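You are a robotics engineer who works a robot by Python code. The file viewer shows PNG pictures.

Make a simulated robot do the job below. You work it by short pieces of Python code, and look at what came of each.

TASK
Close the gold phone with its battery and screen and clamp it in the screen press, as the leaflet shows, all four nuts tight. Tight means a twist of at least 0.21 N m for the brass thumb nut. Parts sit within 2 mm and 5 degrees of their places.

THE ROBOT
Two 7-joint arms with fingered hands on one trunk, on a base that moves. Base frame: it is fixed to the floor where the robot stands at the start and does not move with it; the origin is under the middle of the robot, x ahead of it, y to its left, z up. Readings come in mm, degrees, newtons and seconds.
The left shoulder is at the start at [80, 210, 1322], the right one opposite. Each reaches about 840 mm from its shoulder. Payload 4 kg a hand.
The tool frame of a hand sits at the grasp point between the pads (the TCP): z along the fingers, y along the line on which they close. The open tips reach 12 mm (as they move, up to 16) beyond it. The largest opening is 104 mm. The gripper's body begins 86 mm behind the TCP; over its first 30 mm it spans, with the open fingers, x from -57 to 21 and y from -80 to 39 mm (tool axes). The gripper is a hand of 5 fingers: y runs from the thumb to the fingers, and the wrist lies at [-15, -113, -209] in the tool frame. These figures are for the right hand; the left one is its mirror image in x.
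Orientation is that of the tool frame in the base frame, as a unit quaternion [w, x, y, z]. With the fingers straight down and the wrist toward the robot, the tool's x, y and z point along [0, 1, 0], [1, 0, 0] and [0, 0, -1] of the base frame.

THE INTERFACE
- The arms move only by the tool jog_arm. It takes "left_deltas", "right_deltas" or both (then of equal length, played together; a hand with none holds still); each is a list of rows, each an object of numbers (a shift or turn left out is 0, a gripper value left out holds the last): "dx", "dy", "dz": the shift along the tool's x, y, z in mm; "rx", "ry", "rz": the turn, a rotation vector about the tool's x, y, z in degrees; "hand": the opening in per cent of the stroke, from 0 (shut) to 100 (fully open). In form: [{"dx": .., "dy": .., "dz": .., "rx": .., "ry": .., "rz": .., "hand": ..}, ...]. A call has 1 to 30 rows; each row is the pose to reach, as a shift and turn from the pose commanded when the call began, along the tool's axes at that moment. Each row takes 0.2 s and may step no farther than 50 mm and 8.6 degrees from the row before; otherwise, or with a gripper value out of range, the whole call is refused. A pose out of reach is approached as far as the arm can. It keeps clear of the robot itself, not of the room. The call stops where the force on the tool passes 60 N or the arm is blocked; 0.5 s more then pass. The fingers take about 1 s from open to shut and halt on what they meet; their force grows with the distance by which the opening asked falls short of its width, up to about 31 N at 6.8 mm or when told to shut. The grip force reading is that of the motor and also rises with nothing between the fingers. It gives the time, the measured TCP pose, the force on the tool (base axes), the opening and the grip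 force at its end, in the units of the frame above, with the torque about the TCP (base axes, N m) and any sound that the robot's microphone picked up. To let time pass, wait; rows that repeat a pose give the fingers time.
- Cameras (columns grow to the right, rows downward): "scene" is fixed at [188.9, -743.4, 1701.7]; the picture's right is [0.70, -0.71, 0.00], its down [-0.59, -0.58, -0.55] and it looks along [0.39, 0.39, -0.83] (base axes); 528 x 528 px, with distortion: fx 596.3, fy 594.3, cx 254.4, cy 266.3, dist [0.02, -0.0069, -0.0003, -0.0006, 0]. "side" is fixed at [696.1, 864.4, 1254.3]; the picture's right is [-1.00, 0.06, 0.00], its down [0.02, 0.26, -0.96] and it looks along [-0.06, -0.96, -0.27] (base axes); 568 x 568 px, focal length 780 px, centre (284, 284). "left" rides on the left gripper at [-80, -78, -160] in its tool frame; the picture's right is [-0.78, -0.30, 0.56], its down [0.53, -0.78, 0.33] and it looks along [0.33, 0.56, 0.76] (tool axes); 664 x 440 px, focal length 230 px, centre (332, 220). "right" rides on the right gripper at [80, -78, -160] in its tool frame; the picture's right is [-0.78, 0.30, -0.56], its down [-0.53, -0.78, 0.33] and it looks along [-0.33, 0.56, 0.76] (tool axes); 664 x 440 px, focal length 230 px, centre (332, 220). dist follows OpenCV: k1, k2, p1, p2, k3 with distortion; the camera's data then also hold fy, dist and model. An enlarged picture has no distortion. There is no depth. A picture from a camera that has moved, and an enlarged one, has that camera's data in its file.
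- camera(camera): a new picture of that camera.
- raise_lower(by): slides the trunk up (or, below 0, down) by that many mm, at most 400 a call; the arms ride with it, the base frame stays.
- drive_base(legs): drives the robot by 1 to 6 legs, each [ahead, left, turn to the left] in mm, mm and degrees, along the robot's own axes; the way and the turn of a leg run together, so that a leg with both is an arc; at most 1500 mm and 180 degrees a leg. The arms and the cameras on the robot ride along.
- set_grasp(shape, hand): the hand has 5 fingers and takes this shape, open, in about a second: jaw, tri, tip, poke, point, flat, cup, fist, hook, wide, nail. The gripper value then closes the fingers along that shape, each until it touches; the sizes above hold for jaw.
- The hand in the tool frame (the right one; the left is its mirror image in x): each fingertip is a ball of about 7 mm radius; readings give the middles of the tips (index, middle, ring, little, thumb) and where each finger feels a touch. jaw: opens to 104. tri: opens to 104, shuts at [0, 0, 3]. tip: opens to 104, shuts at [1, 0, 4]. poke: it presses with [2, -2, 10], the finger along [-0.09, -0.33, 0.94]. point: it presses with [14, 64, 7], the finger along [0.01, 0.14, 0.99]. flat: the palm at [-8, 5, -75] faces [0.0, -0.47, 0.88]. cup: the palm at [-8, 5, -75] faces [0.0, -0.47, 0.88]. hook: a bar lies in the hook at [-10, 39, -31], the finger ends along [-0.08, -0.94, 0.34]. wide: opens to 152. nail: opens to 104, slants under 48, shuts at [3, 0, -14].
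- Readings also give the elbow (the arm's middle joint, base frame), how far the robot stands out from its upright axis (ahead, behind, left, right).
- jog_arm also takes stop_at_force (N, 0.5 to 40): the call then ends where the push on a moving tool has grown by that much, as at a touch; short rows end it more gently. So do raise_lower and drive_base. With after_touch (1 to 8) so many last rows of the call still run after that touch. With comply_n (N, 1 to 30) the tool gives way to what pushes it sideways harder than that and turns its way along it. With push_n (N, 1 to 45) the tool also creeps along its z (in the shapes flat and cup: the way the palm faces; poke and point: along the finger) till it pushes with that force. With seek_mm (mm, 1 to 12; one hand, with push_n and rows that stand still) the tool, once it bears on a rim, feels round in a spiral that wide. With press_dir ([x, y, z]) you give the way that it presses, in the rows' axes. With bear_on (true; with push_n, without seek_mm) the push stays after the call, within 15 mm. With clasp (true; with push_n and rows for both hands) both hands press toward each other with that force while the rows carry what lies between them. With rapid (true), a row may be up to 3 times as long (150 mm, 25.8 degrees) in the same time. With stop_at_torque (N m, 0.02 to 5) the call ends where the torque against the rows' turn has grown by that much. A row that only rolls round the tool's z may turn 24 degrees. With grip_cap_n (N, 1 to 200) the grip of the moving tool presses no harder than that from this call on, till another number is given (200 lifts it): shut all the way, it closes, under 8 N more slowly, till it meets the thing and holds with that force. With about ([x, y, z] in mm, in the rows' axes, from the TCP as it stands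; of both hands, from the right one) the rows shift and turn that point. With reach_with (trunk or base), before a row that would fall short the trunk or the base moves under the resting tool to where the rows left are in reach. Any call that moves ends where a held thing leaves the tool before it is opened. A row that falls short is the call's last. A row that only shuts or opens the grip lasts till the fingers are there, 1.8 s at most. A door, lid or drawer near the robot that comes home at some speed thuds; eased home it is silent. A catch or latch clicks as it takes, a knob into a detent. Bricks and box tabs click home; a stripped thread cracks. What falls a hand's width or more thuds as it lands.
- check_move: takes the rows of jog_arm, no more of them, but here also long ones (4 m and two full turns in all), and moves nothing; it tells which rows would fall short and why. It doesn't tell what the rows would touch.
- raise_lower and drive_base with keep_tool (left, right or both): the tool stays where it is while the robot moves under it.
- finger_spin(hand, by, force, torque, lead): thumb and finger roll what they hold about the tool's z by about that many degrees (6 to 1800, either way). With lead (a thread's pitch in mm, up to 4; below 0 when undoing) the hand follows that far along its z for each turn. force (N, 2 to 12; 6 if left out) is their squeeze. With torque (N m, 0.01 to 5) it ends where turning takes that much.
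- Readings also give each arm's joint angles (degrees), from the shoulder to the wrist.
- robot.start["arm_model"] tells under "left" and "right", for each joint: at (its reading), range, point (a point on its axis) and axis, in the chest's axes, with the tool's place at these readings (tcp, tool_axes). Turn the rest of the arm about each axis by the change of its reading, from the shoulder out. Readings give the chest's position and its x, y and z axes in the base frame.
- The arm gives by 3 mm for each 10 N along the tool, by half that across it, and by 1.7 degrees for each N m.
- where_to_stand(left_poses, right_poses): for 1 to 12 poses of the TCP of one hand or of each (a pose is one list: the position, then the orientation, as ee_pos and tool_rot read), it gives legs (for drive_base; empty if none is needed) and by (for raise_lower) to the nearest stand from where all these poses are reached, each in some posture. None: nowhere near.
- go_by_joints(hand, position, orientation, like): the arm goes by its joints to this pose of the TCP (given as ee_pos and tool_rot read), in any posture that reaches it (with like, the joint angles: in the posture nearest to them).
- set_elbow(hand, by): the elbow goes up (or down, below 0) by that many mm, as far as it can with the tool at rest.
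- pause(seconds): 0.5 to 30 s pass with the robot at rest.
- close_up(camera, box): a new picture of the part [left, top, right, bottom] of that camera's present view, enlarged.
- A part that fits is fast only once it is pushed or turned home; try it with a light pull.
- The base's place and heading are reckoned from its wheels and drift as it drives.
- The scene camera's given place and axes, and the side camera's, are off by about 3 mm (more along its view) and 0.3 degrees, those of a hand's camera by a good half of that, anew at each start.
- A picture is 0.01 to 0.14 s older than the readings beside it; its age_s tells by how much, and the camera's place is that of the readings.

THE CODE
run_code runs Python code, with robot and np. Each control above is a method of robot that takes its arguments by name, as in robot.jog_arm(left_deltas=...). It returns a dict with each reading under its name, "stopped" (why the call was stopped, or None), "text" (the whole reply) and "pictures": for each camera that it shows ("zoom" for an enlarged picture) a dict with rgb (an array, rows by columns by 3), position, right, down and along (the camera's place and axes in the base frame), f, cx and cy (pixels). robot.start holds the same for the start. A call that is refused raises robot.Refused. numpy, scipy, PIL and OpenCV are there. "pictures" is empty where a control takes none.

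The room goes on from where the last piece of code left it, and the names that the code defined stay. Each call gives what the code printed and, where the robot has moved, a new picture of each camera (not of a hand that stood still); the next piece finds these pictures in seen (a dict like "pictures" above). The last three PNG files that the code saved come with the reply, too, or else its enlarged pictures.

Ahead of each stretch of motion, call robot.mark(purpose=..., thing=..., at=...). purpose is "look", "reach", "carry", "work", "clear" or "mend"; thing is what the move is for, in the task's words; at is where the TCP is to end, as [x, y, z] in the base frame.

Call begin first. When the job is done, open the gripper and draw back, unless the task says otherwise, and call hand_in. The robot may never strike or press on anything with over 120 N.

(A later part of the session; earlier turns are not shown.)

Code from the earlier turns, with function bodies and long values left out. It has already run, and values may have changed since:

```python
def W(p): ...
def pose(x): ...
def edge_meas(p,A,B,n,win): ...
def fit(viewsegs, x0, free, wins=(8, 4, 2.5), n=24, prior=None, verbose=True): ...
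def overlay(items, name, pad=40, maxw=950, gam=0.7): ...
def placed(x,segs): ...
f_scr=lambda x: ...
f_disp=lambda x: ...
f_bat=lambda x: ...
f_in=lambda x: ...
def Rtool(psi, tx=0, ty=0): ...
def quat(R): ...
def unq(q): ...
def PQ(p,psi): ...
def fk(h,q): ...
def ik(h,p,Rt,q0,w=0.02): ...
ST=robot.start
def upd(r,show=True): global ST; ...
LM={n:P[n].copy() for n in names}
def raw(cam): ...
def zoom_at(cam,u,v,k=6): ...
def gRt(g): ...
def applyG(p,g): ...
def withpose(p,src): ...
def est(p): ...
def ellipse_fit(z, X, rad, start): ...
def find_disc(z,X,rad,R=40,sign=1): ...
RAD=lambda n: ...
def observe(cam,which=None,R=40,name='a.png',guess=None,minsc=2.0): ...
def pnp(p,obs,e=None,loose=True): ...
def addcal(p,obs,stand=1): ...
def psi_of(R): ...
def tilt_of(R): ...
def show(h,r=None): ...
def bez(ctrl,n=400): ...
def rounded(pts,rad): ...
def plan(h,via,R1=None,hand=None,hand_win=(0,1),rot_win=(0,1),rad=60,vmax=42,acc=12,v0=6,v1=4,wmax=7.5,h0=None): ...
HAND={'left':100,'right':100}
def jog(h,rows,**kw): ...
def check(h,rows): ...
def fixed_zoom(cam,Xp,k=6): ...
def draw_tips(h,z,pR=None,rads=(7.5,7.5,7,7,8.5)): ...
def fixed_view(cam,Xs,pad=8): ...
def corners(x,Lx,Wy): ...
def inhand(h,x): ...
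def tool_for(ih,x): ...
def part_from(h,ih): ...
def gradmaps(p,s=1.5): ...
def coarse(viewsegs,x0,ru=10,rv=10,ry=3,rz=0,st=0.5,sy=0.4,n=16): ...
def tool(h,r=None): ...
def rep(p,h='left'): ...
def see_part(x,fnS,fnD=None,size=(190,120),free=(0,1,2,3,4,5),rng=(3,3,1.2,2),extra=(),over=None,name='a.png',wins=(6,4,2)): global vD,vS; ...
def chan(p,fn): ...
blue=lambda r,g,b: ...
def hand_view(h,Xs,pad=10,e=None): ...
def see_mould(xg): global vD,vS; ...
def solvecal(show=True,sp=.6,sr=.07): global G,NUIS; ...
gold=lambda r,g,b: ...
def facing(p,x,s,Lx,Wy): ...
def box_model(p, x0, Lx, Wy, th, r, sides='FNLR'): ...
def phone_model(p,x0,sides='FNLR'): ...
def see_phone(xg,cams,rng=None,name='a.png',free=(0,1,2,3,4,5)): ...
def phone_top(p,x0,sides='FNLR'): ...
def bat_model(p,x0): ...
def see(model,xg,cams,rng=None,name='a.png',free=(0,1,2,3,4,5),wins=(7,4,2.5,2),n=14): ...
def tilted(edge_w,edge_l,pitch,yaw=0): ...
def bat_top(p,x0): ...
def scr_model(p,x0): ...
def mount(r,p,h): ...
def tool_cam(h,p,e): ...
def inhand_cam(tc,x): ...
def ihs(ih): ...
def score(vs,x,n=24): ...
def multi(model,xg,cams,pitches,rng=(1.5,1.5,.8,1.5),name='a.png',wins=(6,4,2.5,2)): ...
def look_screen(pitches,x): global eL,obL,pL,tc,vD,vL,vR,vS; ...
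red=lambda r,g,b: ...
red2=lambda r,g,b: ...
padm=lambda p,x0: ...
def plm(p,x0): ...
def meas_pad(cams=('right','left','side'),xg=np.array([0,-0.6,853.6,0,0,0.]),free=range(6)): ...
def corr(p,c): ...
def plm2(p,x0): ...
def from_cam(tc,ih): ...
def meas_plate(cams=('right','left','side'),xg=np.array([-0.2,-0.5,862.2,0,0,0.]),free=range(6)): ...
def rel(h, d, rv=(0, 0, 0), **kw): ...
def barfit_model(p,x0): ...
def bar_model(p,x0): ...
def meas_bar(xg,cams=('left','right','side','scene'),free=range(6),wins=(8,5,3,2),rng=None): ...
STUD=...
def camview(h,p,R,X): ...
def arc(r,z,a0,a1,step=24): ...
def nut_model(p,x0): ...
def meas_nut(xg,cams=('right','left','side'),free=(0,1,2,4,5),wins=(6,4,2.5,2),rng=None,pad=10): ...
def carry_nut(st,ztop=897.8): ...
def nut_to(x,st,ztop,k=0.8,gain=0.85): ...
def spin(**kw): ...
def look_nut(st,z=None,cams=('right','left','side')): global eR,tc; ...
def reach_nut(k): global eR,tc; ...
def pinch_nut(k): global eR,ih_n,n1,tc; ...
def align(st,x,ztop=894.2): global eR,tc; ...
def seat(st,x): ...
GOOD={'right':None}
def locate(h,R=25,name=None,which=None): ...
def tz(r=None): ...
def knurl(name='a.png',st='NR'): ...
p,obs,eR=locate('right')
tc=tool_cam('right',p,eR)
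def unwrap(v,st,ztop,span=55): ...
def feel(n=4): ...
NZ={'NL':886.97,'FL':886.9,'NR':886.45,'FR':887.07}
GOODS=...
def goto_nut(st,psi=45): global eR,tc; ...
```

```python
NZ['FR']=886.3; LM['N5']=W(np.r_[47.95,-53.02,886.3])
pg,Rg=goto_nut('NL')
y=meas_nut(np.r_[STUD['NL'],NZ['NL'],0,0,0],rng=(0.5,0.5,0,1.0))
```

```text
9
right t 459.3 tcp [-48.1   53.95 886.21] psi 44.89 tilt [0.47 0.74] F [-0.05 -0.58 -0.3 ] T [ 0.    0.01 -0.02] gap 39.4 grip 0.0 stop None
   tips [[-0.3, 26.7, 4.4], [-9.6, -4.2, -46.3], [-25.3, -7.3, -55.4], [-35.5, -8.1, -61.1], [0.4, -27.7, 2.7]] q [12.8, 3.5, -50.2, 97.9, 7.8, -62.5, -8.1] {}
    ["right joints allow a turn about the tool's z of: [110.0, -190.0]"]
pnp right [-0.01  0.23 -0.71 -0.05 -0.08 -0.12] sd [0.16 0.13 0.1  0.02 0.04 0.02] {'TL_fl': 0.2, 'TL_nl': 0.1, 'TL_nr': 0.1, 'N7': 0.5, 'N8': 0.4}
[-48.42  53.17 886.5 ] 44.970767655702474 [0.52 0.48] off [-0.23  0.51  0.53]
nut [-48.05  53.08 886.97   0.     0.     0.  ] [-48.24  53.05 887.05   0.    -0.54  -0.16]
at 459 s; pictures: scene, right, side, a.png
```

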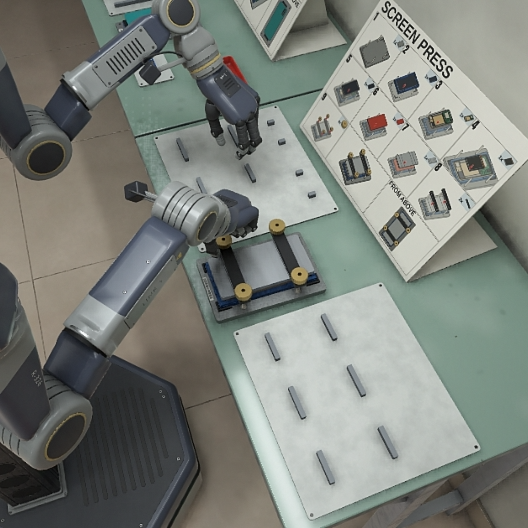

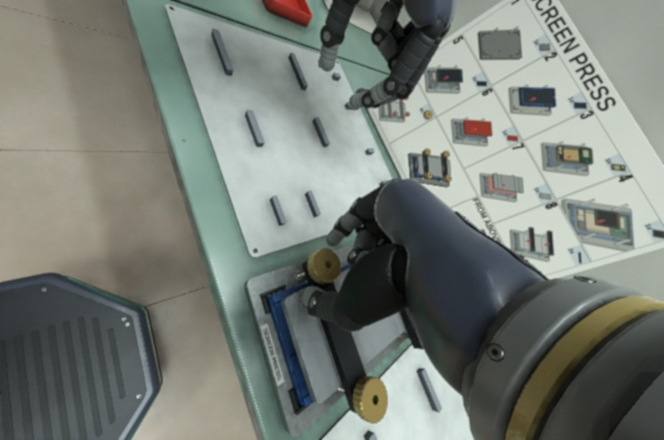

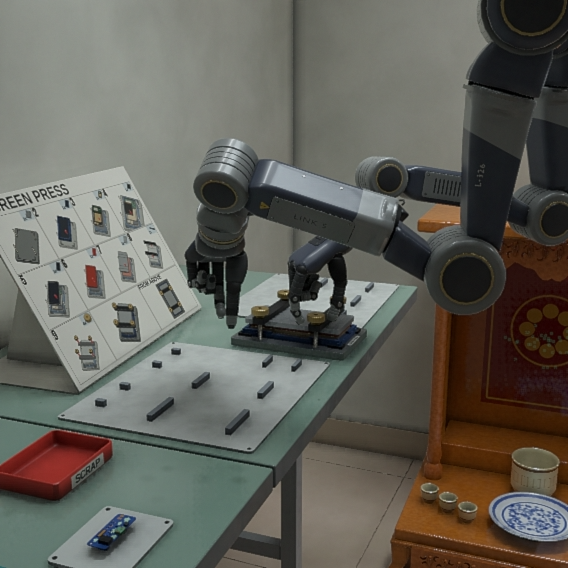

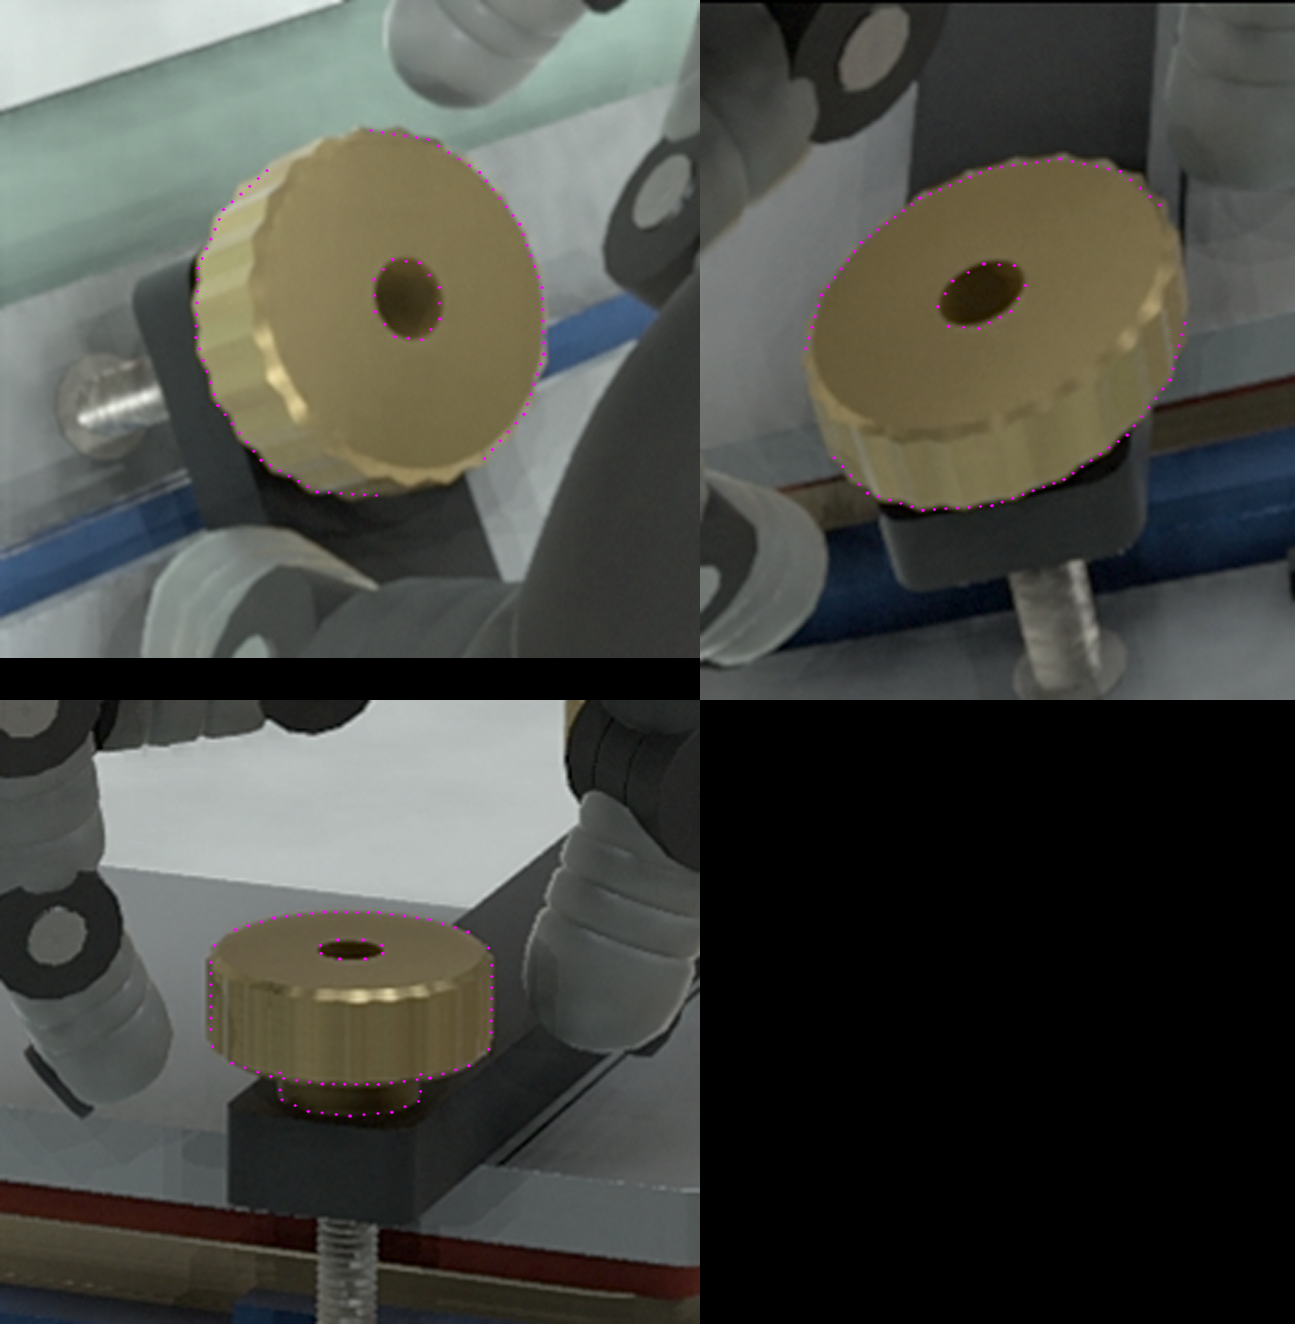

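```python
robot.mark(purpose='work',thing='brass thumb nut',at=rep(np.r_[STUD['NL'],885.5],'right'))
r=spin(by=300,force=12,torque=0.11,lead=1.5)
y=look_nut('NL',886.5)
```

```text
right t 472.4 tcp [-47.39  53.41 886.41] psi 44.89 tilt [0.47 0.74] F [0.4  0.54 0.3 ] T [0.   0.01 0.  ] gap 31.8 grip 0.1 stop the twist at the wrist rose to the torque asked for
   tips [[0.9, 22.6, 4.9], [-9.4, -3.5, -51.0], [-24.7, -6.6, -58.7], [-36.1, -8.6, -65.2], [0.9, -24.4, 2.7]] q [12.8, 3.4, -50.2, 97.8, 7.8, -62.3, -8.2] {}
   dt 13.1 ['fingers rolled: 200.0', 'strokes: 5', 'stopped: the twist at the wrist rose to the torque asked for']
pnp right [-0.26  0.43  0.32  0.08  0.11  0.01] sd [0.16 0.14 0.09 0.02 0.04 0.02] {'TL_fl': 0.2, 'TL_nl': 0.1, 'TL_nr': 0.3, 'N7': 1.5, 'N8': 0.2}
[-48.45  53.38 885.99] 44.95533883755086 [0.56 0.68]
nut [-48.05  53.08 886.5    0.     0.     0.  ] [-48.15  53.03 886.46   0.    -0.78  -0.05]
at 472 s; pictures: scene, right, side, a.png
```

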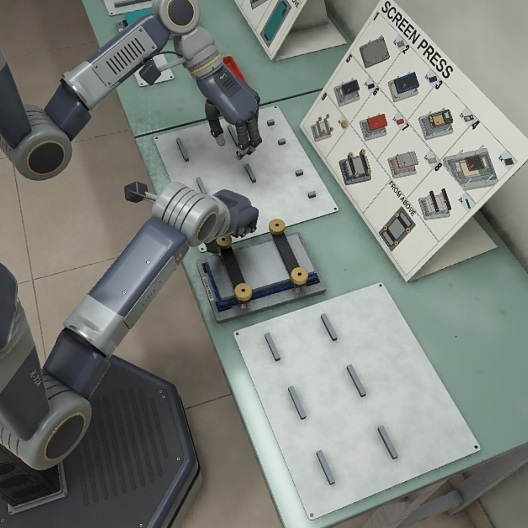

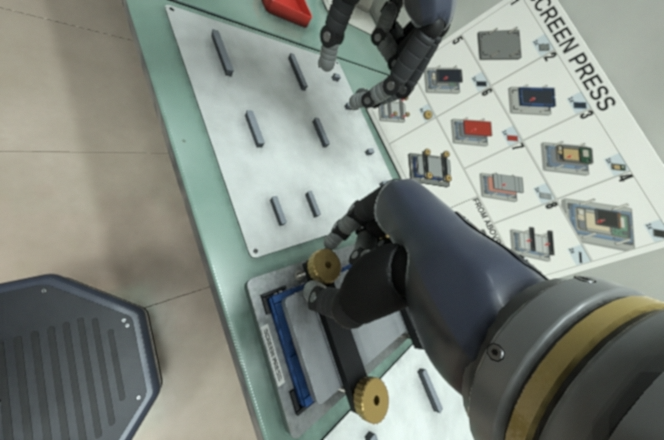

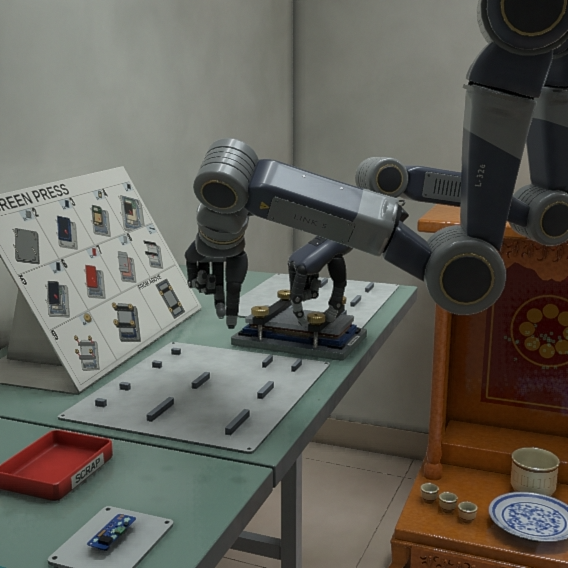

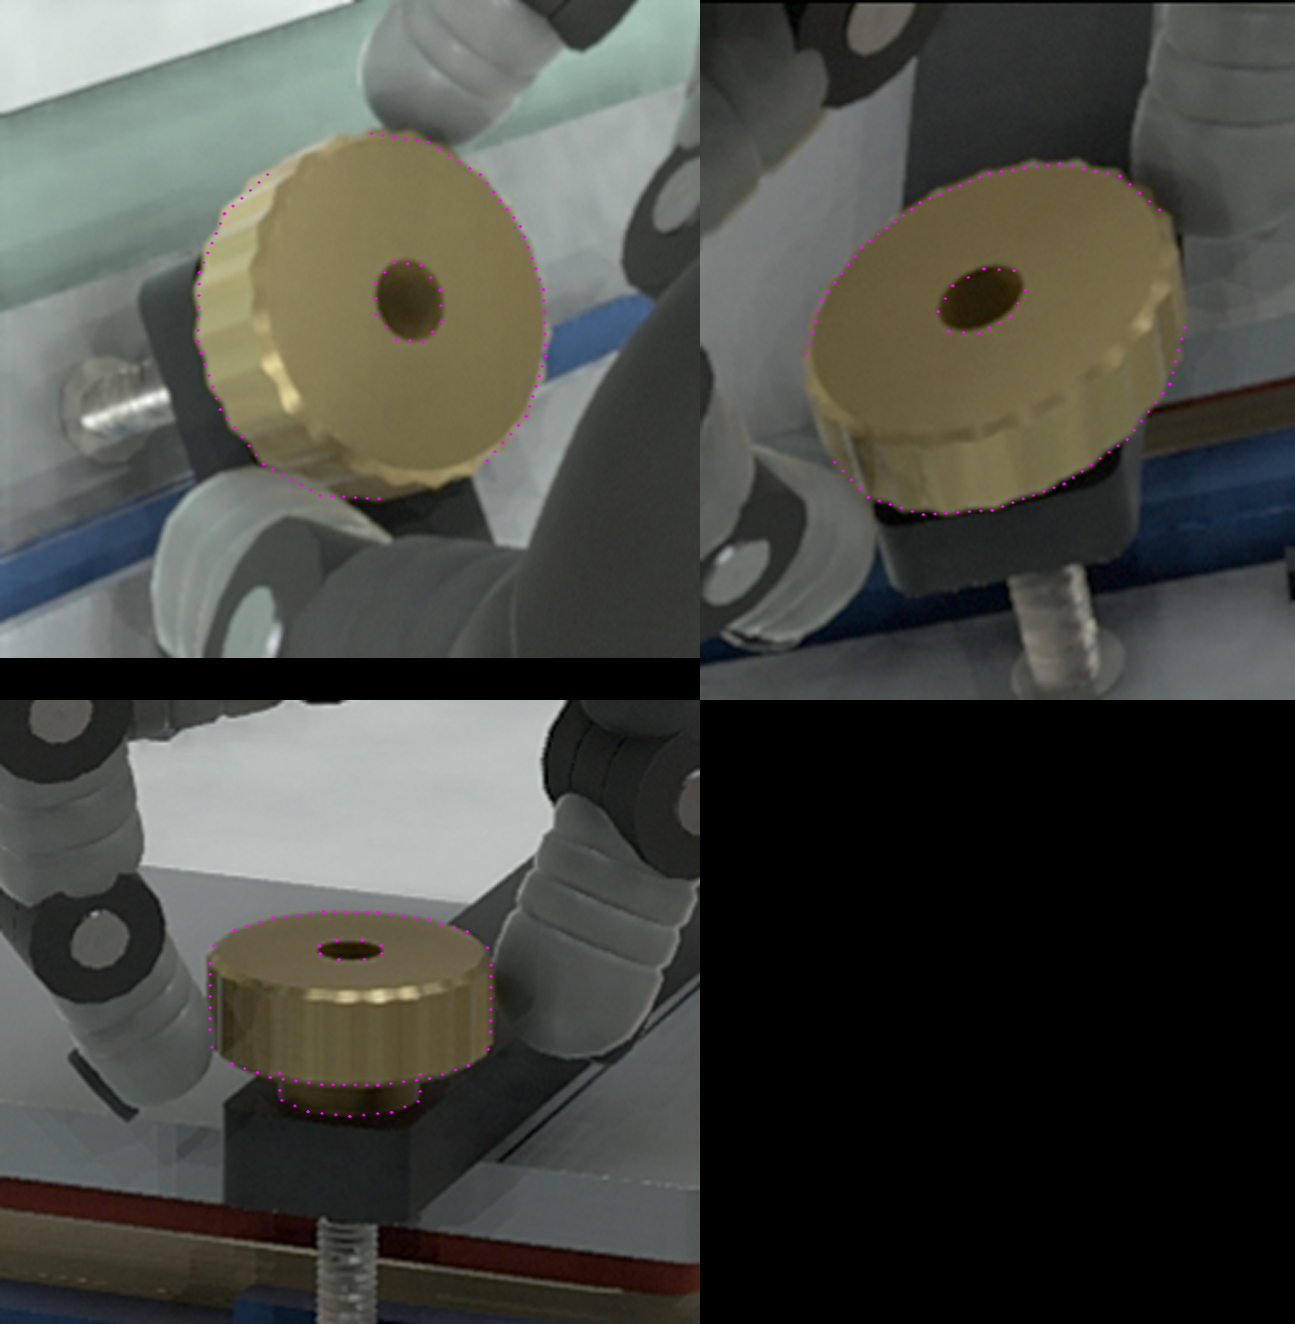

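```python
NZ['NL']=886.46; LM['N7']=W(np.r_[-48.1,53.05,886.46])
def turn_rows(ang,step=6,c=None,hand=None,dz=0):
    # turn clockwise (seen from above) by ang about the vertical through the nut
    p0,R0=tool('right'); rows=[]
    n=int(np.ceil(abs(ang)/step))
    d0=np.zeros(3) if c is None else np.r_[c[:2]-tc[0][:2],0]
    for i in range(1,n+1):
        a=-ang*i/n; ca,sa=np.cos(np.radians(a)),np.sin(np.radians(a))
        Rz=np.array([[ca,-sa,0],[sa,ca,0],[0,0,1]])
        d=d0-Rz@d0+np.array([0,0,dz*i/n])
        kw={} if hand is None else dict(hand=hand)
        rows.append(rel('right',d,(0,0,a),**kw))
    return rows
print(turn_rows(60,c=np.r_[STUD['NL'],0])[-1])
print(robot.check_move(right_deltas=turn_rows(60,c=np.r_[STUD['NL'],0]))['text'])
r=jog('right',[dict(hand=15)],grip_cap_n=25)
print(r['text'])
```

```text
{'dx': -0.19, 'dy': 0.466, 'dz': 0.006, 'rx': -0.198, 'ry': -0.893, 'rz': 59.993}
every row is in reach
right fingertips at the last pose, as now bent (base frame): [[599.0, -309.0, 881.0], [572.0, -299.0, 935.0], [559.0, -309.0, 942.0], [551.0, -316.0, 949.0], [564.0, -279.0, 881.0]]
right t 473.5 tcp [-50.06  55.89 884.91] psi 45.21 tilt [0.36 0.75] F [-3.39  2.78  0.1 ] T [-0.05  0.03  0.03] gap 20.9 grip 25.4 stop None
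   tips [[1.5, 15.8, 3.1], [-8.9, -3.3, -53.0], [-24.2, -7.6, -60.2], [-36.2, -6.6, -66.2], [-1.6, -18.3, 3.2]] q [12.7, 3.3, -50.3, 97.7, 7.8, -62.2, -8.1] {'right_touch': [[-0.8, 11.7, 2.7], None, None, None, [-3.3, -13.1, 2.9]]}
    ["right joints allow a turn about the tool's z of: [110.0, -190.0]"]
time_s: 473.5
left_ee_pos: [715.2, -176.0, 927.9]
left_tool_rot: [0.004, 0.997, 0.078, 0.0]
left_force: [-0.1, 0.5, 0.7]
left_mean force: [-0.04, 0.18, -0.17]
left_wrist_torque: [-0.05, 0.0, -0.03]
left_finger_gap: 29.9
left_grasp_force: 0.0
left_shape: tri
left_fingertips: [[-9.2, 21.9, 4.1], [8.2, 22.5, 2.9], [25.5, -7.4, -55.2], [35.9, -7.6, -62.5], [-0.2, -22.7, 3.0]]
left_joint angles: [12.4, 14.2, 7.0, 93.7, 34.2, -95.0, -67.1]
left_elbow: [432.9, -24.8, 1022.7]
right_ee_pos: [580.2, -291.9, 884.4]
right_tool_rot: [0.002, 0.581, 0.814, 0.007]
right_force: [-1.8, 4.0, 0.1]
right_mean force: [-0.68, 1.25, 0.25]
right_wrist_torque: [-0.03, 0.05, 0.03]
right_finger_gap: 20.9
right_grasp_force: 25.4
right_shape: tip
right_fingertips: [[1.5, 15.8, 3.1], [-8.9, -3.3, -53.0], [-24.2, -7.6, -60.2], [-36.2, -6.6, -66.2], [-1.6, -18.3, 3.2]]
right_touch: [[-0.8, 11.7, 2.7], -, -, -, [-3.3, -13.1, 2.9]]
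right_joint angles: [12.7, 3.3, -50.3, 97.7, 7.8, -62.2, -8.1]
right_elbow: [187.1, -402.0, 1023.5]
right joints allow a turn about the tool's z of: [110.0, -190.0]
trunk travel left (down, up): [-697.0, 143.0]
robot x, y, heading: [216.8, -164.1, -26.5]
stands out: [516.0, 270.0, 372.0, 289.0]
chest position: [217.1, -164.8, 1322.0]
chest axes: [[0.8956, -0.4449, -0.0011], [0.4449, 0.8956, -0.0013], [0.0016, 0.0007, 1.0]]
at 474 s; pictures: scene, right, side
```

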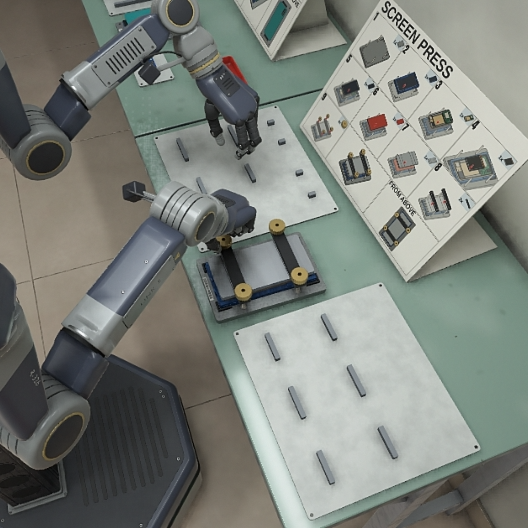

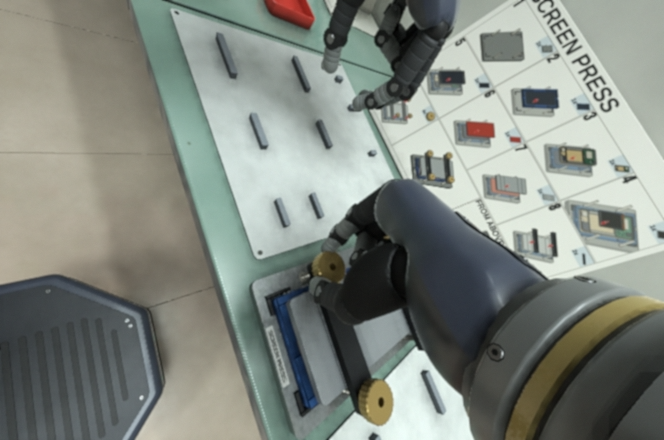

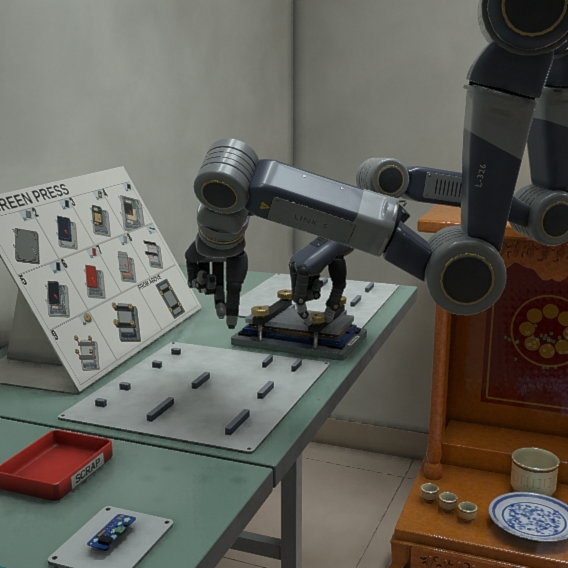

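```python
y=look_nut('NL',886.46)
print(tool('right')[0])
```

```text
pnp right [-0.04 -0.16 -0.08  0.01 -0.01  0.01] sd [0.17 0.15 0.11 0.02 0.04 0.02] {'TL_fl': 0.4, 'TL_nl': 0.1, 'TL_nr': 0.1, 'N7': 0.6, 'N8': 0.5}
[-51.57  56.12 885.23] 45.130811636527945 [0.36 0.81]
nut [-48.05  53.08 886.46   0.     0.     0.  ] [-47.59  51.88 886.     0.    -1.19  -0.01]
[-50.06  55.89 884.91]
at 474 s; pictures: a.png
```

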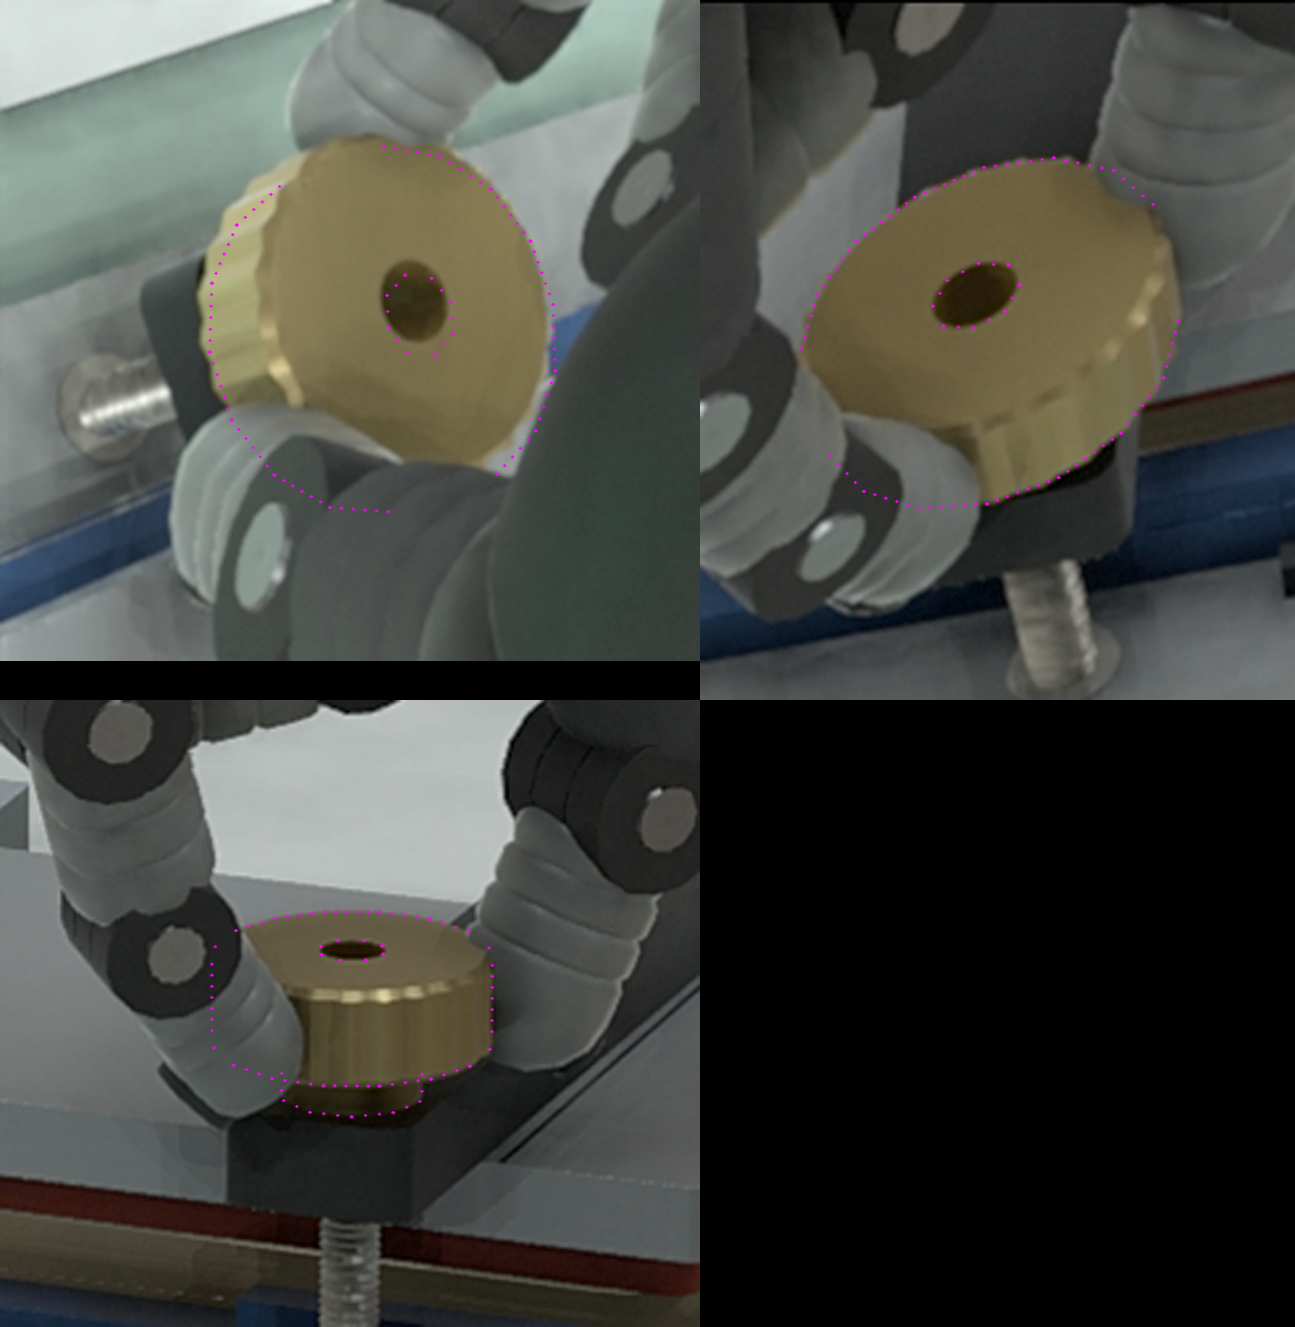

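```python
from scipy.spatial.transform import Rotation as Ro
est=[]
q=ST['right_tool_rot']; Rb=Ro.from_quat([q[1],q[2],q[3],q[0]]).as_matrix(); pb=np.array(ST['right_ee_pos']); tips=np.array(ST['right_fingertips'])
import re,ast
for d in [(0,0,0),(0.3,0.2,0.1),(-0.4,0.5,-0.3),(0.6,-0.3,-0.6),(-0.2,-0.7,0.4)]:
    t=robot.check_move(right_deltas=[dict(dx=d[0],dy=d[1],dz=d[2])])['text']
    T=np.array(ast.literal_eval(t.split('(base frame): ')[1].split('\n')[0]))
    est.append((T-(pb+(tips+np.array(d))@Rb.T)).mean(0))
print(np.mean(est,0), Rb.T@np.mean(est,0))
```

```text
[ 0.42 -3.12 -0.09] [-3.09 -0.61  0.07]
at 474 s; pictures: scene, side
```

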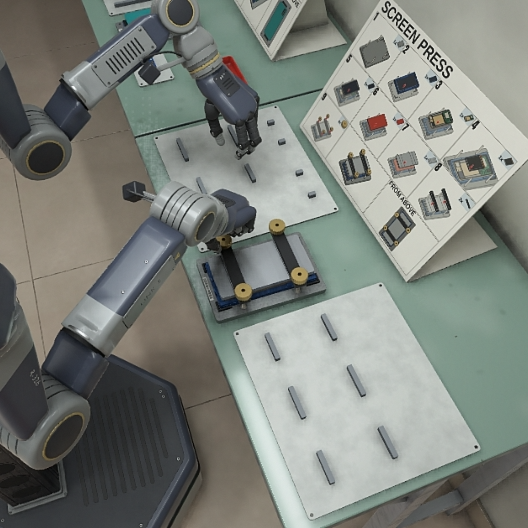

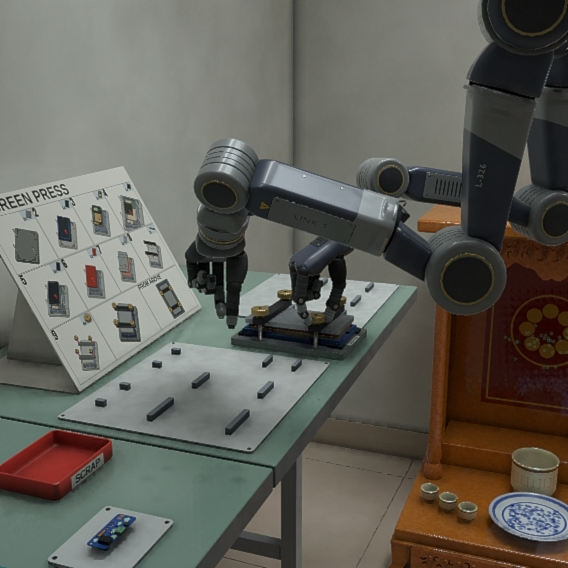

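```python
robot.mark(purpose='mend',thing='brass thumb nut',at=rep(np.r_[STUD['NL'],885.8],'right'))
r=jog('right',[dict(hand=35,dx=-0.9)],grip_cap_n=200)
y=look_nut('NL',886.46)
Rg=tc[1]; print('nut in tool',Rg.T@(np.r_[STUD['NL'],886.46]-tc[0]))
```

```text
right t 475.9 tcp [-48.46  53.55 885.41] psi 45.05 tilt [0.24 0.77] F [-0.14 -0.85 -0.8 ] T [-0.02  0.01 -0.01] gap 39.1 grip 0.0 stop None
   tips [[-0.1, 25.0, 4.2], [-9.2, -4.4, -47.6], [-25.7, -7.0, -56.2], [-36.6, -8.9, -62.3], [0.2, -24.9, 2.7]] q [12.8, 3.6, -50.0, 97.5, 8.4, -62.4, -8.6] {}
    ["right joints allow a turn about the tool's z of: [110.0, -190.0]"]
Traceback (most recent call last):
  File "code162", line 4, in <module>
    y=look_nut('NL',886.46)
  File "code120", line 6, in look_nut
    p,obs,eR=locate('right'); tc=tool_cam('right',p,eR); print(tc[0], psi_of(tc[1]), tilt_of(tc[1]))
             ~~~~~~^^^^^^^^^
  File "code142", line 4, in locate
    p,ob=observe(h,name=name,minsc=3.2,R=R,which=which or GOOD.get(h)); e,ob=pnp(p,ob); return p,ob,e
         ~~~~~~~^^^^^^^^^^^^^^^^^^^^^^^^^^^^^^^^^^^^^^^^^^^^^^^^^^^^^^
  File "code20", line 45, in observe
    p=raw(cam); e=guess or est(p); e=withpose(p,e); obs={}; items=[]; zs=[]
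                           ~~~^^^
TypeError: 'list' object is not callable
at 476 s; pictures: scene, right, side
```

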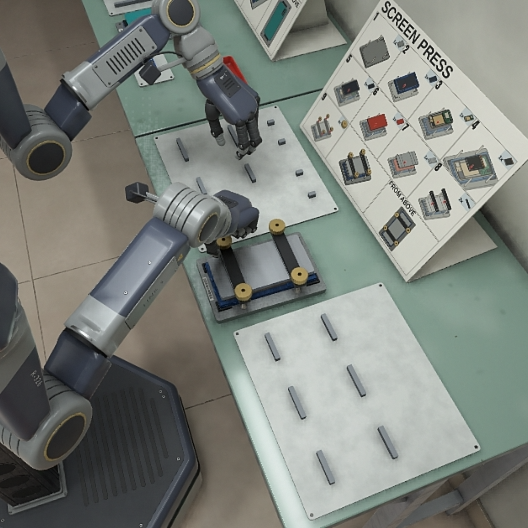

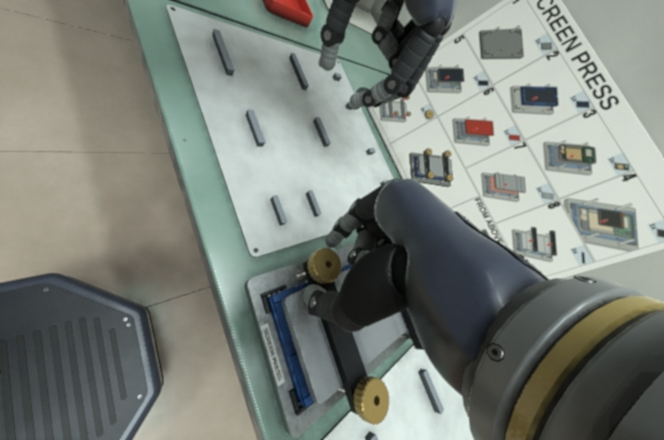

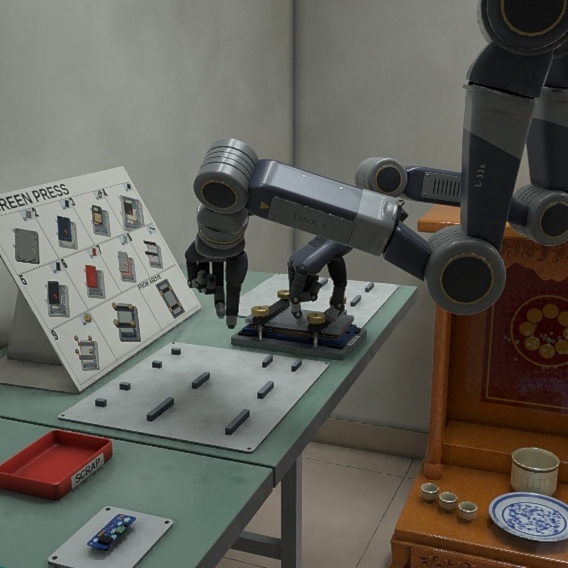

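```python
import linecache
def src_of(name):
    out=[]
    for i in range(1,200):
        ls=linecache.getlines('code%d'%i)
        if not ls: continue
        try: tr=ast.parse(''.join(ls))
        except Exception: continue
        for nd in tr.body:
            if isinstance(nd,ast.FunctionDef) and nd.name==name: out.append((i,ast.get_source_segment(''.join(ls),nd)))
    return out
for nm in ['est','T','Rb','pb','tips','q','t','d','Ro']:
    s_=src_of(nm); print(nm,[a for a,b in s_])
print(src_of('est')[-1][1])
```

```text
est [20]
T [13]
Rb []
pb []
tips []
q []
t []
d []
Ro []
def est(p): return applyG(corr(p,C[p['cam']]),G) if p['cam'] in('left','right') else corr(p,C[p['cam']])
at 476 s; pictures: none, as the robot has not moved
```

```python
print(src_of('T')[-1][1])
exec(src_of('est')[-1][1]); exec(src_of('T')[-1][1])
y=look_nut('NL',886.46)
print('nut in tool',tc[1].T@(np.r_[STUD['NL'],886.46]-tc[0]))
```

```text
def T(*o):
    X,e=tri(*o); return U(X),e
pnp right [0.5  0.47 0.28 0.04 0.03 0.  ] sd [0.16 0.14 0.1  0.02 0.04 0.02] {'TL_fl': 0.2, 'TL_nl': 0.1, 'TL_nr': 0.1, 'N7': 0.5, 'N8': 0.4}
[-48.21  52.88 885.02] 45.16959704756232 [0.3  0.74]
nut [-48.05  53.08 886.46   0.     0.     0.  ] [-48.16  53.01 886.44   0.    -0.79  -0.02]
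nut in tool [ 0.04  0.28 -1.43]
at 476 s; pictures: a.png
```

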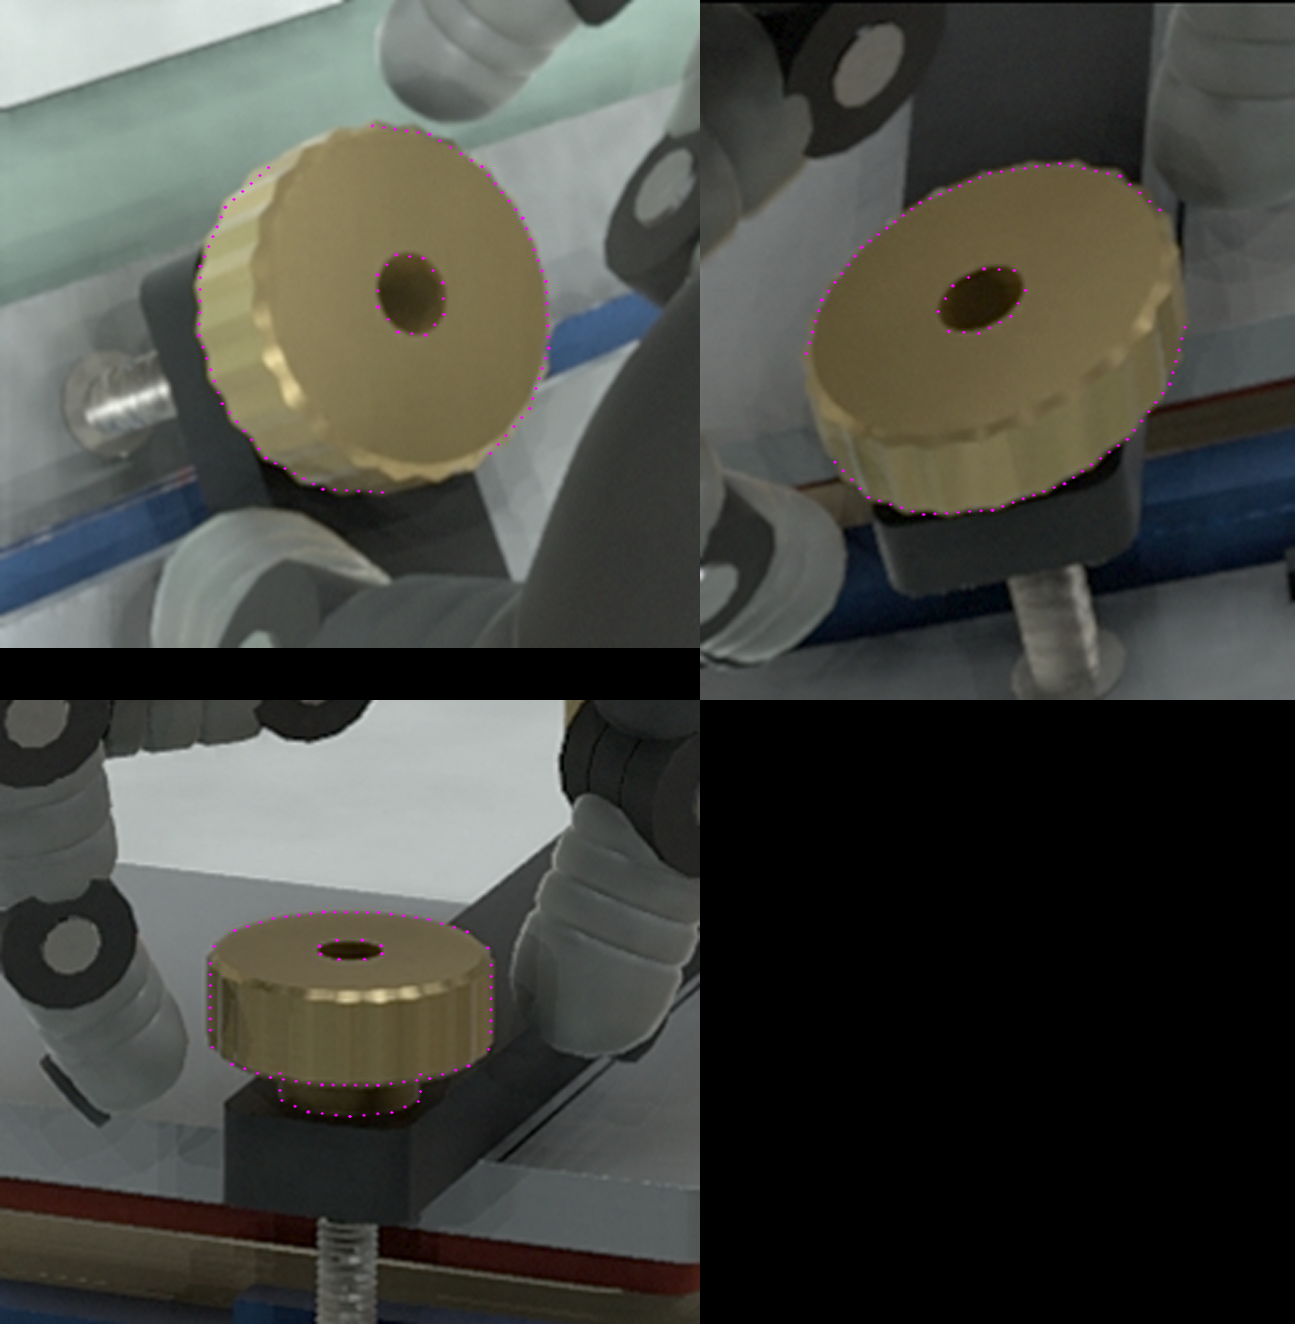

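```python
robot.mark(purpose='work',thing='brass thumb nut',at=rep(np.r_[STUD['NL'],885.2],'right'))
r=spin(by=120,force=12,torque=0.28,lead=0.3)
y=look_nut('NL',886.2)
print('nut in tool',tc[1].T@(np.r_[STUD['NL'],886.2]-tc[0]))
```

```text
right t 495.6 tcp [-45.62  49.6  885.11] psi -23.77 tilt [0.39 0.58] F [-0.36 -0.85 -0.5 ] T [0. 0. 0.] gap 33.3 grip 0.0 stop None
   tips [[0.3, 23.9, 4.1], [-9.2, -4.4, -47.6], [-25.7, -7.0, -56.2], [-36.6, -8.9, -62.3], [-0.2, -24.3, 2.8]] q [-24.9, 16.2, -38.7, 85.9, -27.0, -94.7, 83.3] {}
   dt 19.7 ['fingers rolled: 120.0', 'strokes: 4']
pnp right [-0.08 -0.99 -0.16  0.09 -0.04 -0.05] sd [5.04 4.8  4.73 1.59 1.57 0.45] {'TL_nr': 0.0, 'N7': 0.0}
[-47.22  50.67 885.  ] -23.68806561793306 [0.44 0.68]
nut [-48.05  53.08 886.2    0.     0.     0.  ] [-48.06  52.81 886.28   0.    -0.7   -0.41]
nut in tool [ 1.89 -1.72 -1.17]
at 496 s; pictures: scene, right, side, a.png
```

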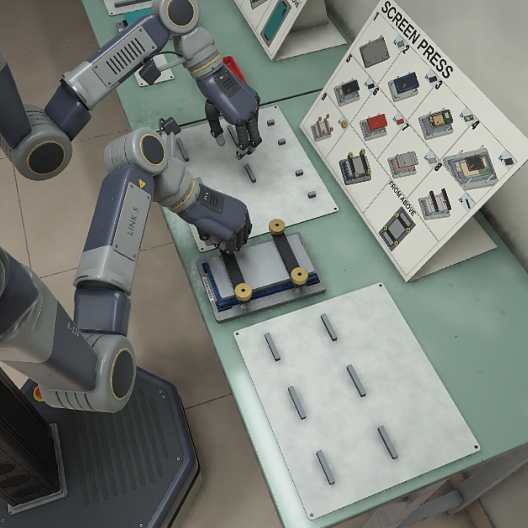

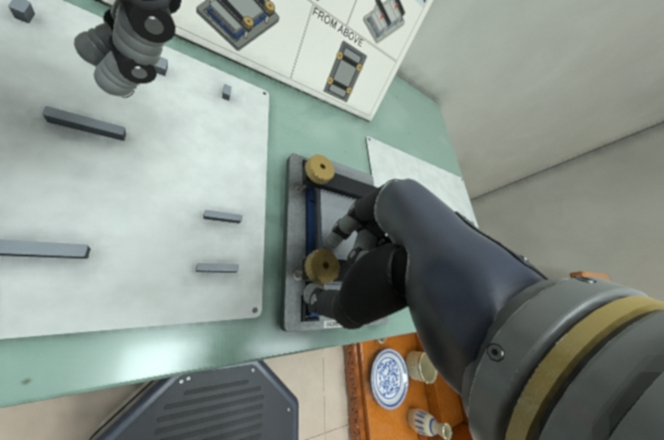

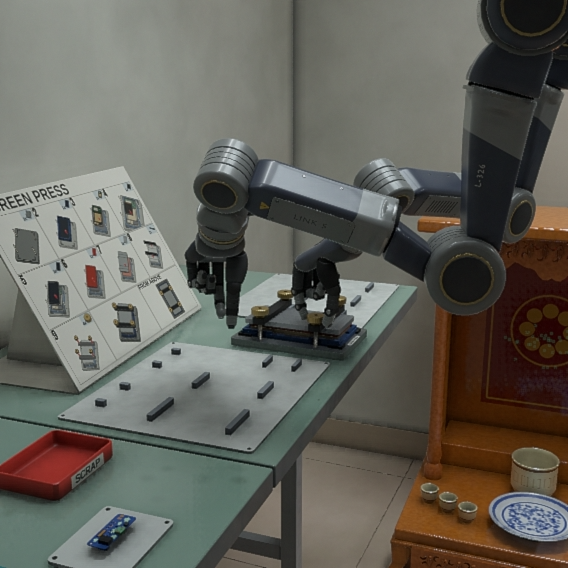

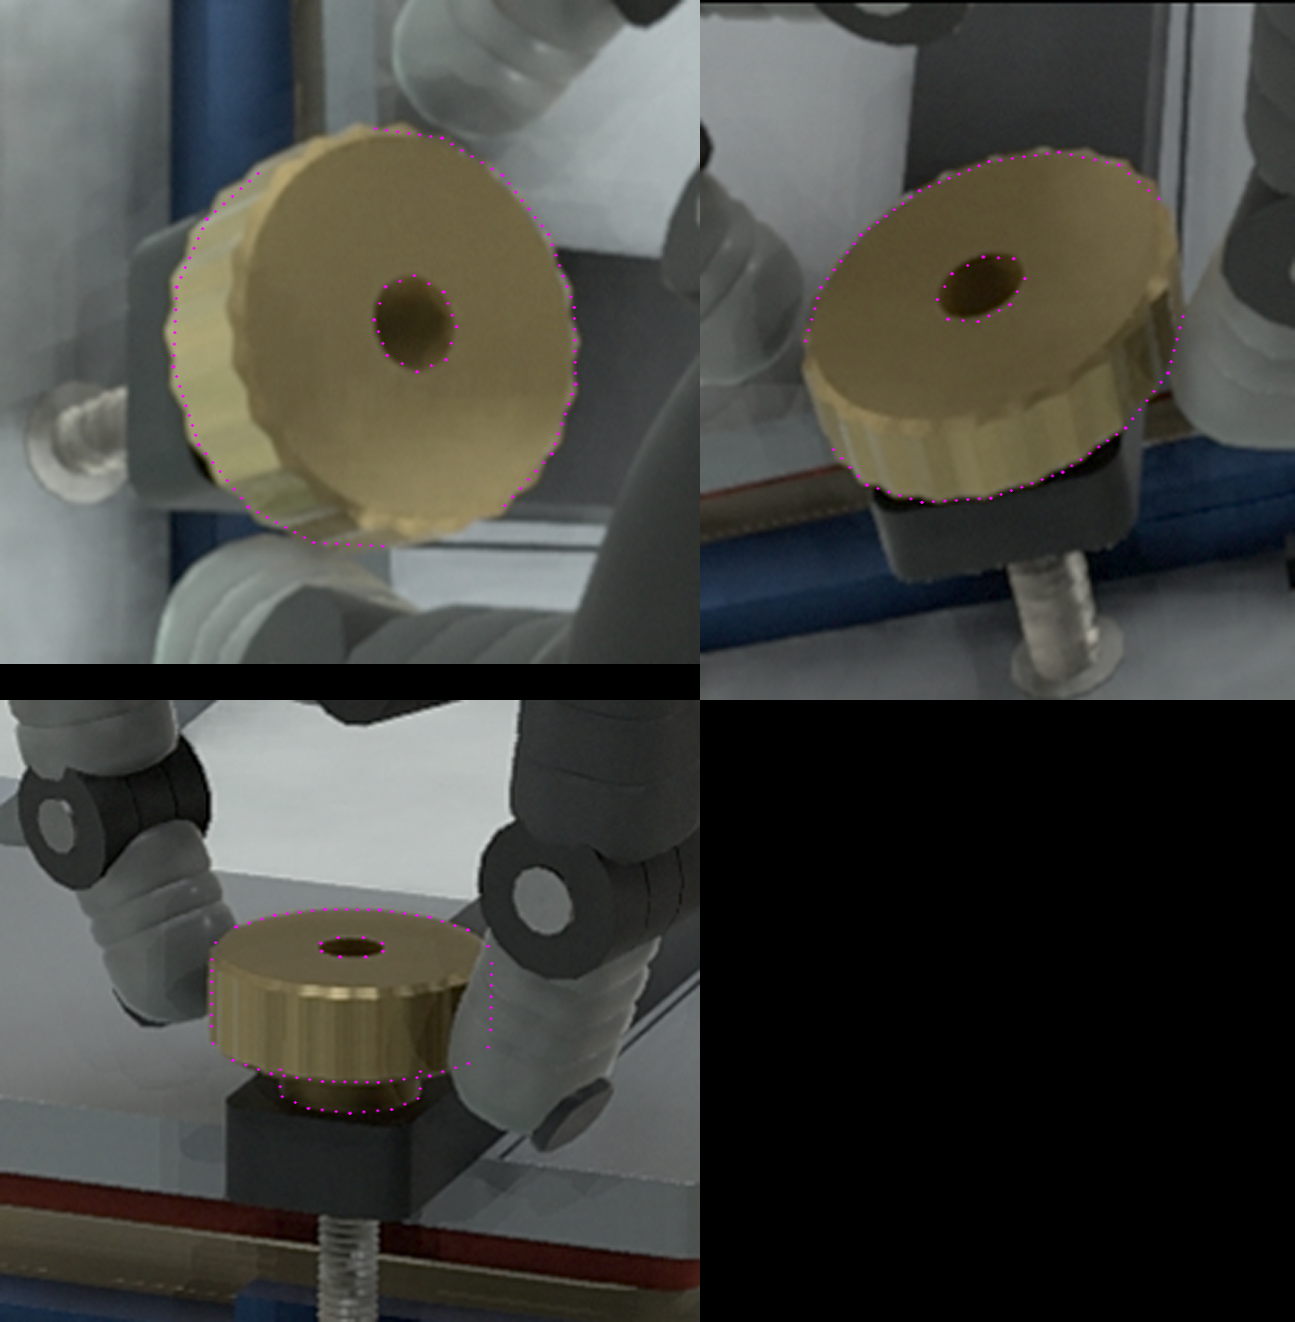

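```python
GOOD['right']=None
p,obs,eR=locate('right',name='b.png'); tc=tool_cam('right',p,eR); print(tc[0], psi_of(tc[1]), tilt_of(tc[1]))
for st in ['NL','FL']:
    y=meas_nut(np.r_[STUD[st],NZ[st],0,0,0],cams=('left','side'),free=(0,1,2),rng=(0.5,0.5,0,1.0))
y=meas_nut(np.r_[STUD['NL'],886.2,0,0,0],cams=('right','left','side'),free=(0,1,2),rng=(0.5,0.5,0,1.0))
print('nut in tool',tc[1].T@(np.r_[STUD['NL'],886.2]-tc[0]))
print(list(LM.keys()), GOODS)
```

```text
pnp right [-0.31 -1.24 -0.06  0.01  0.02 -0.08] sd [0.11 0.16 0.13 0.03 0.02 0.03] {'TL_fr': 0.2, 'TL_nr': 0.3, 'TR_fl': 0.1, 'TR_fr': 0.2, 'N6': 0.1, 'N7': 0.2}
[-47.2   50.66 884.95] -23.7256736781931 [0.37 0.62]
nut [-48.05  53.08 886.46   0.     0.     0.  ] [-47.92  52.36 886.14   0.     0.     0.  ]
nut [ 48.01  53.02 886.52   0.     0.     0.  ] [ 48.17  52.36 886.25   0.     0.     0.  ]
nut [-48.05  53.08 886.2    0.     0.     0.  ] [-48.03  52.83 886.32   0.     0.     0.  ]
nut in tool [ 1.89 -1.75 -1.23]
['TL_fl', 'TL_fr', 'TL_nl', 'TL_nr', 'TR_fl', 'TR_fr', 'TR_nl', 'TR_nr', 'N5', 'N6', 'N7', 'N8'] {'NR': ['TL_fr', 'TL_nr', 'TR_nl', 'N6', 'N7', 'N8'], 'FL': ['TL_nr', 'TR_fl', 'N5', 'N6', 'N7', 'N8'], 'NL': ['TL_fl', 'TL_nl', 'TL_nr', 'N7', 'N8'], 'FR': ['TL_fr', 'TL_nr', 'TR_nl', 'N5', 'N6', 'N7', 'N8']}
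at 496 s; pictures: b.png, a.png
```

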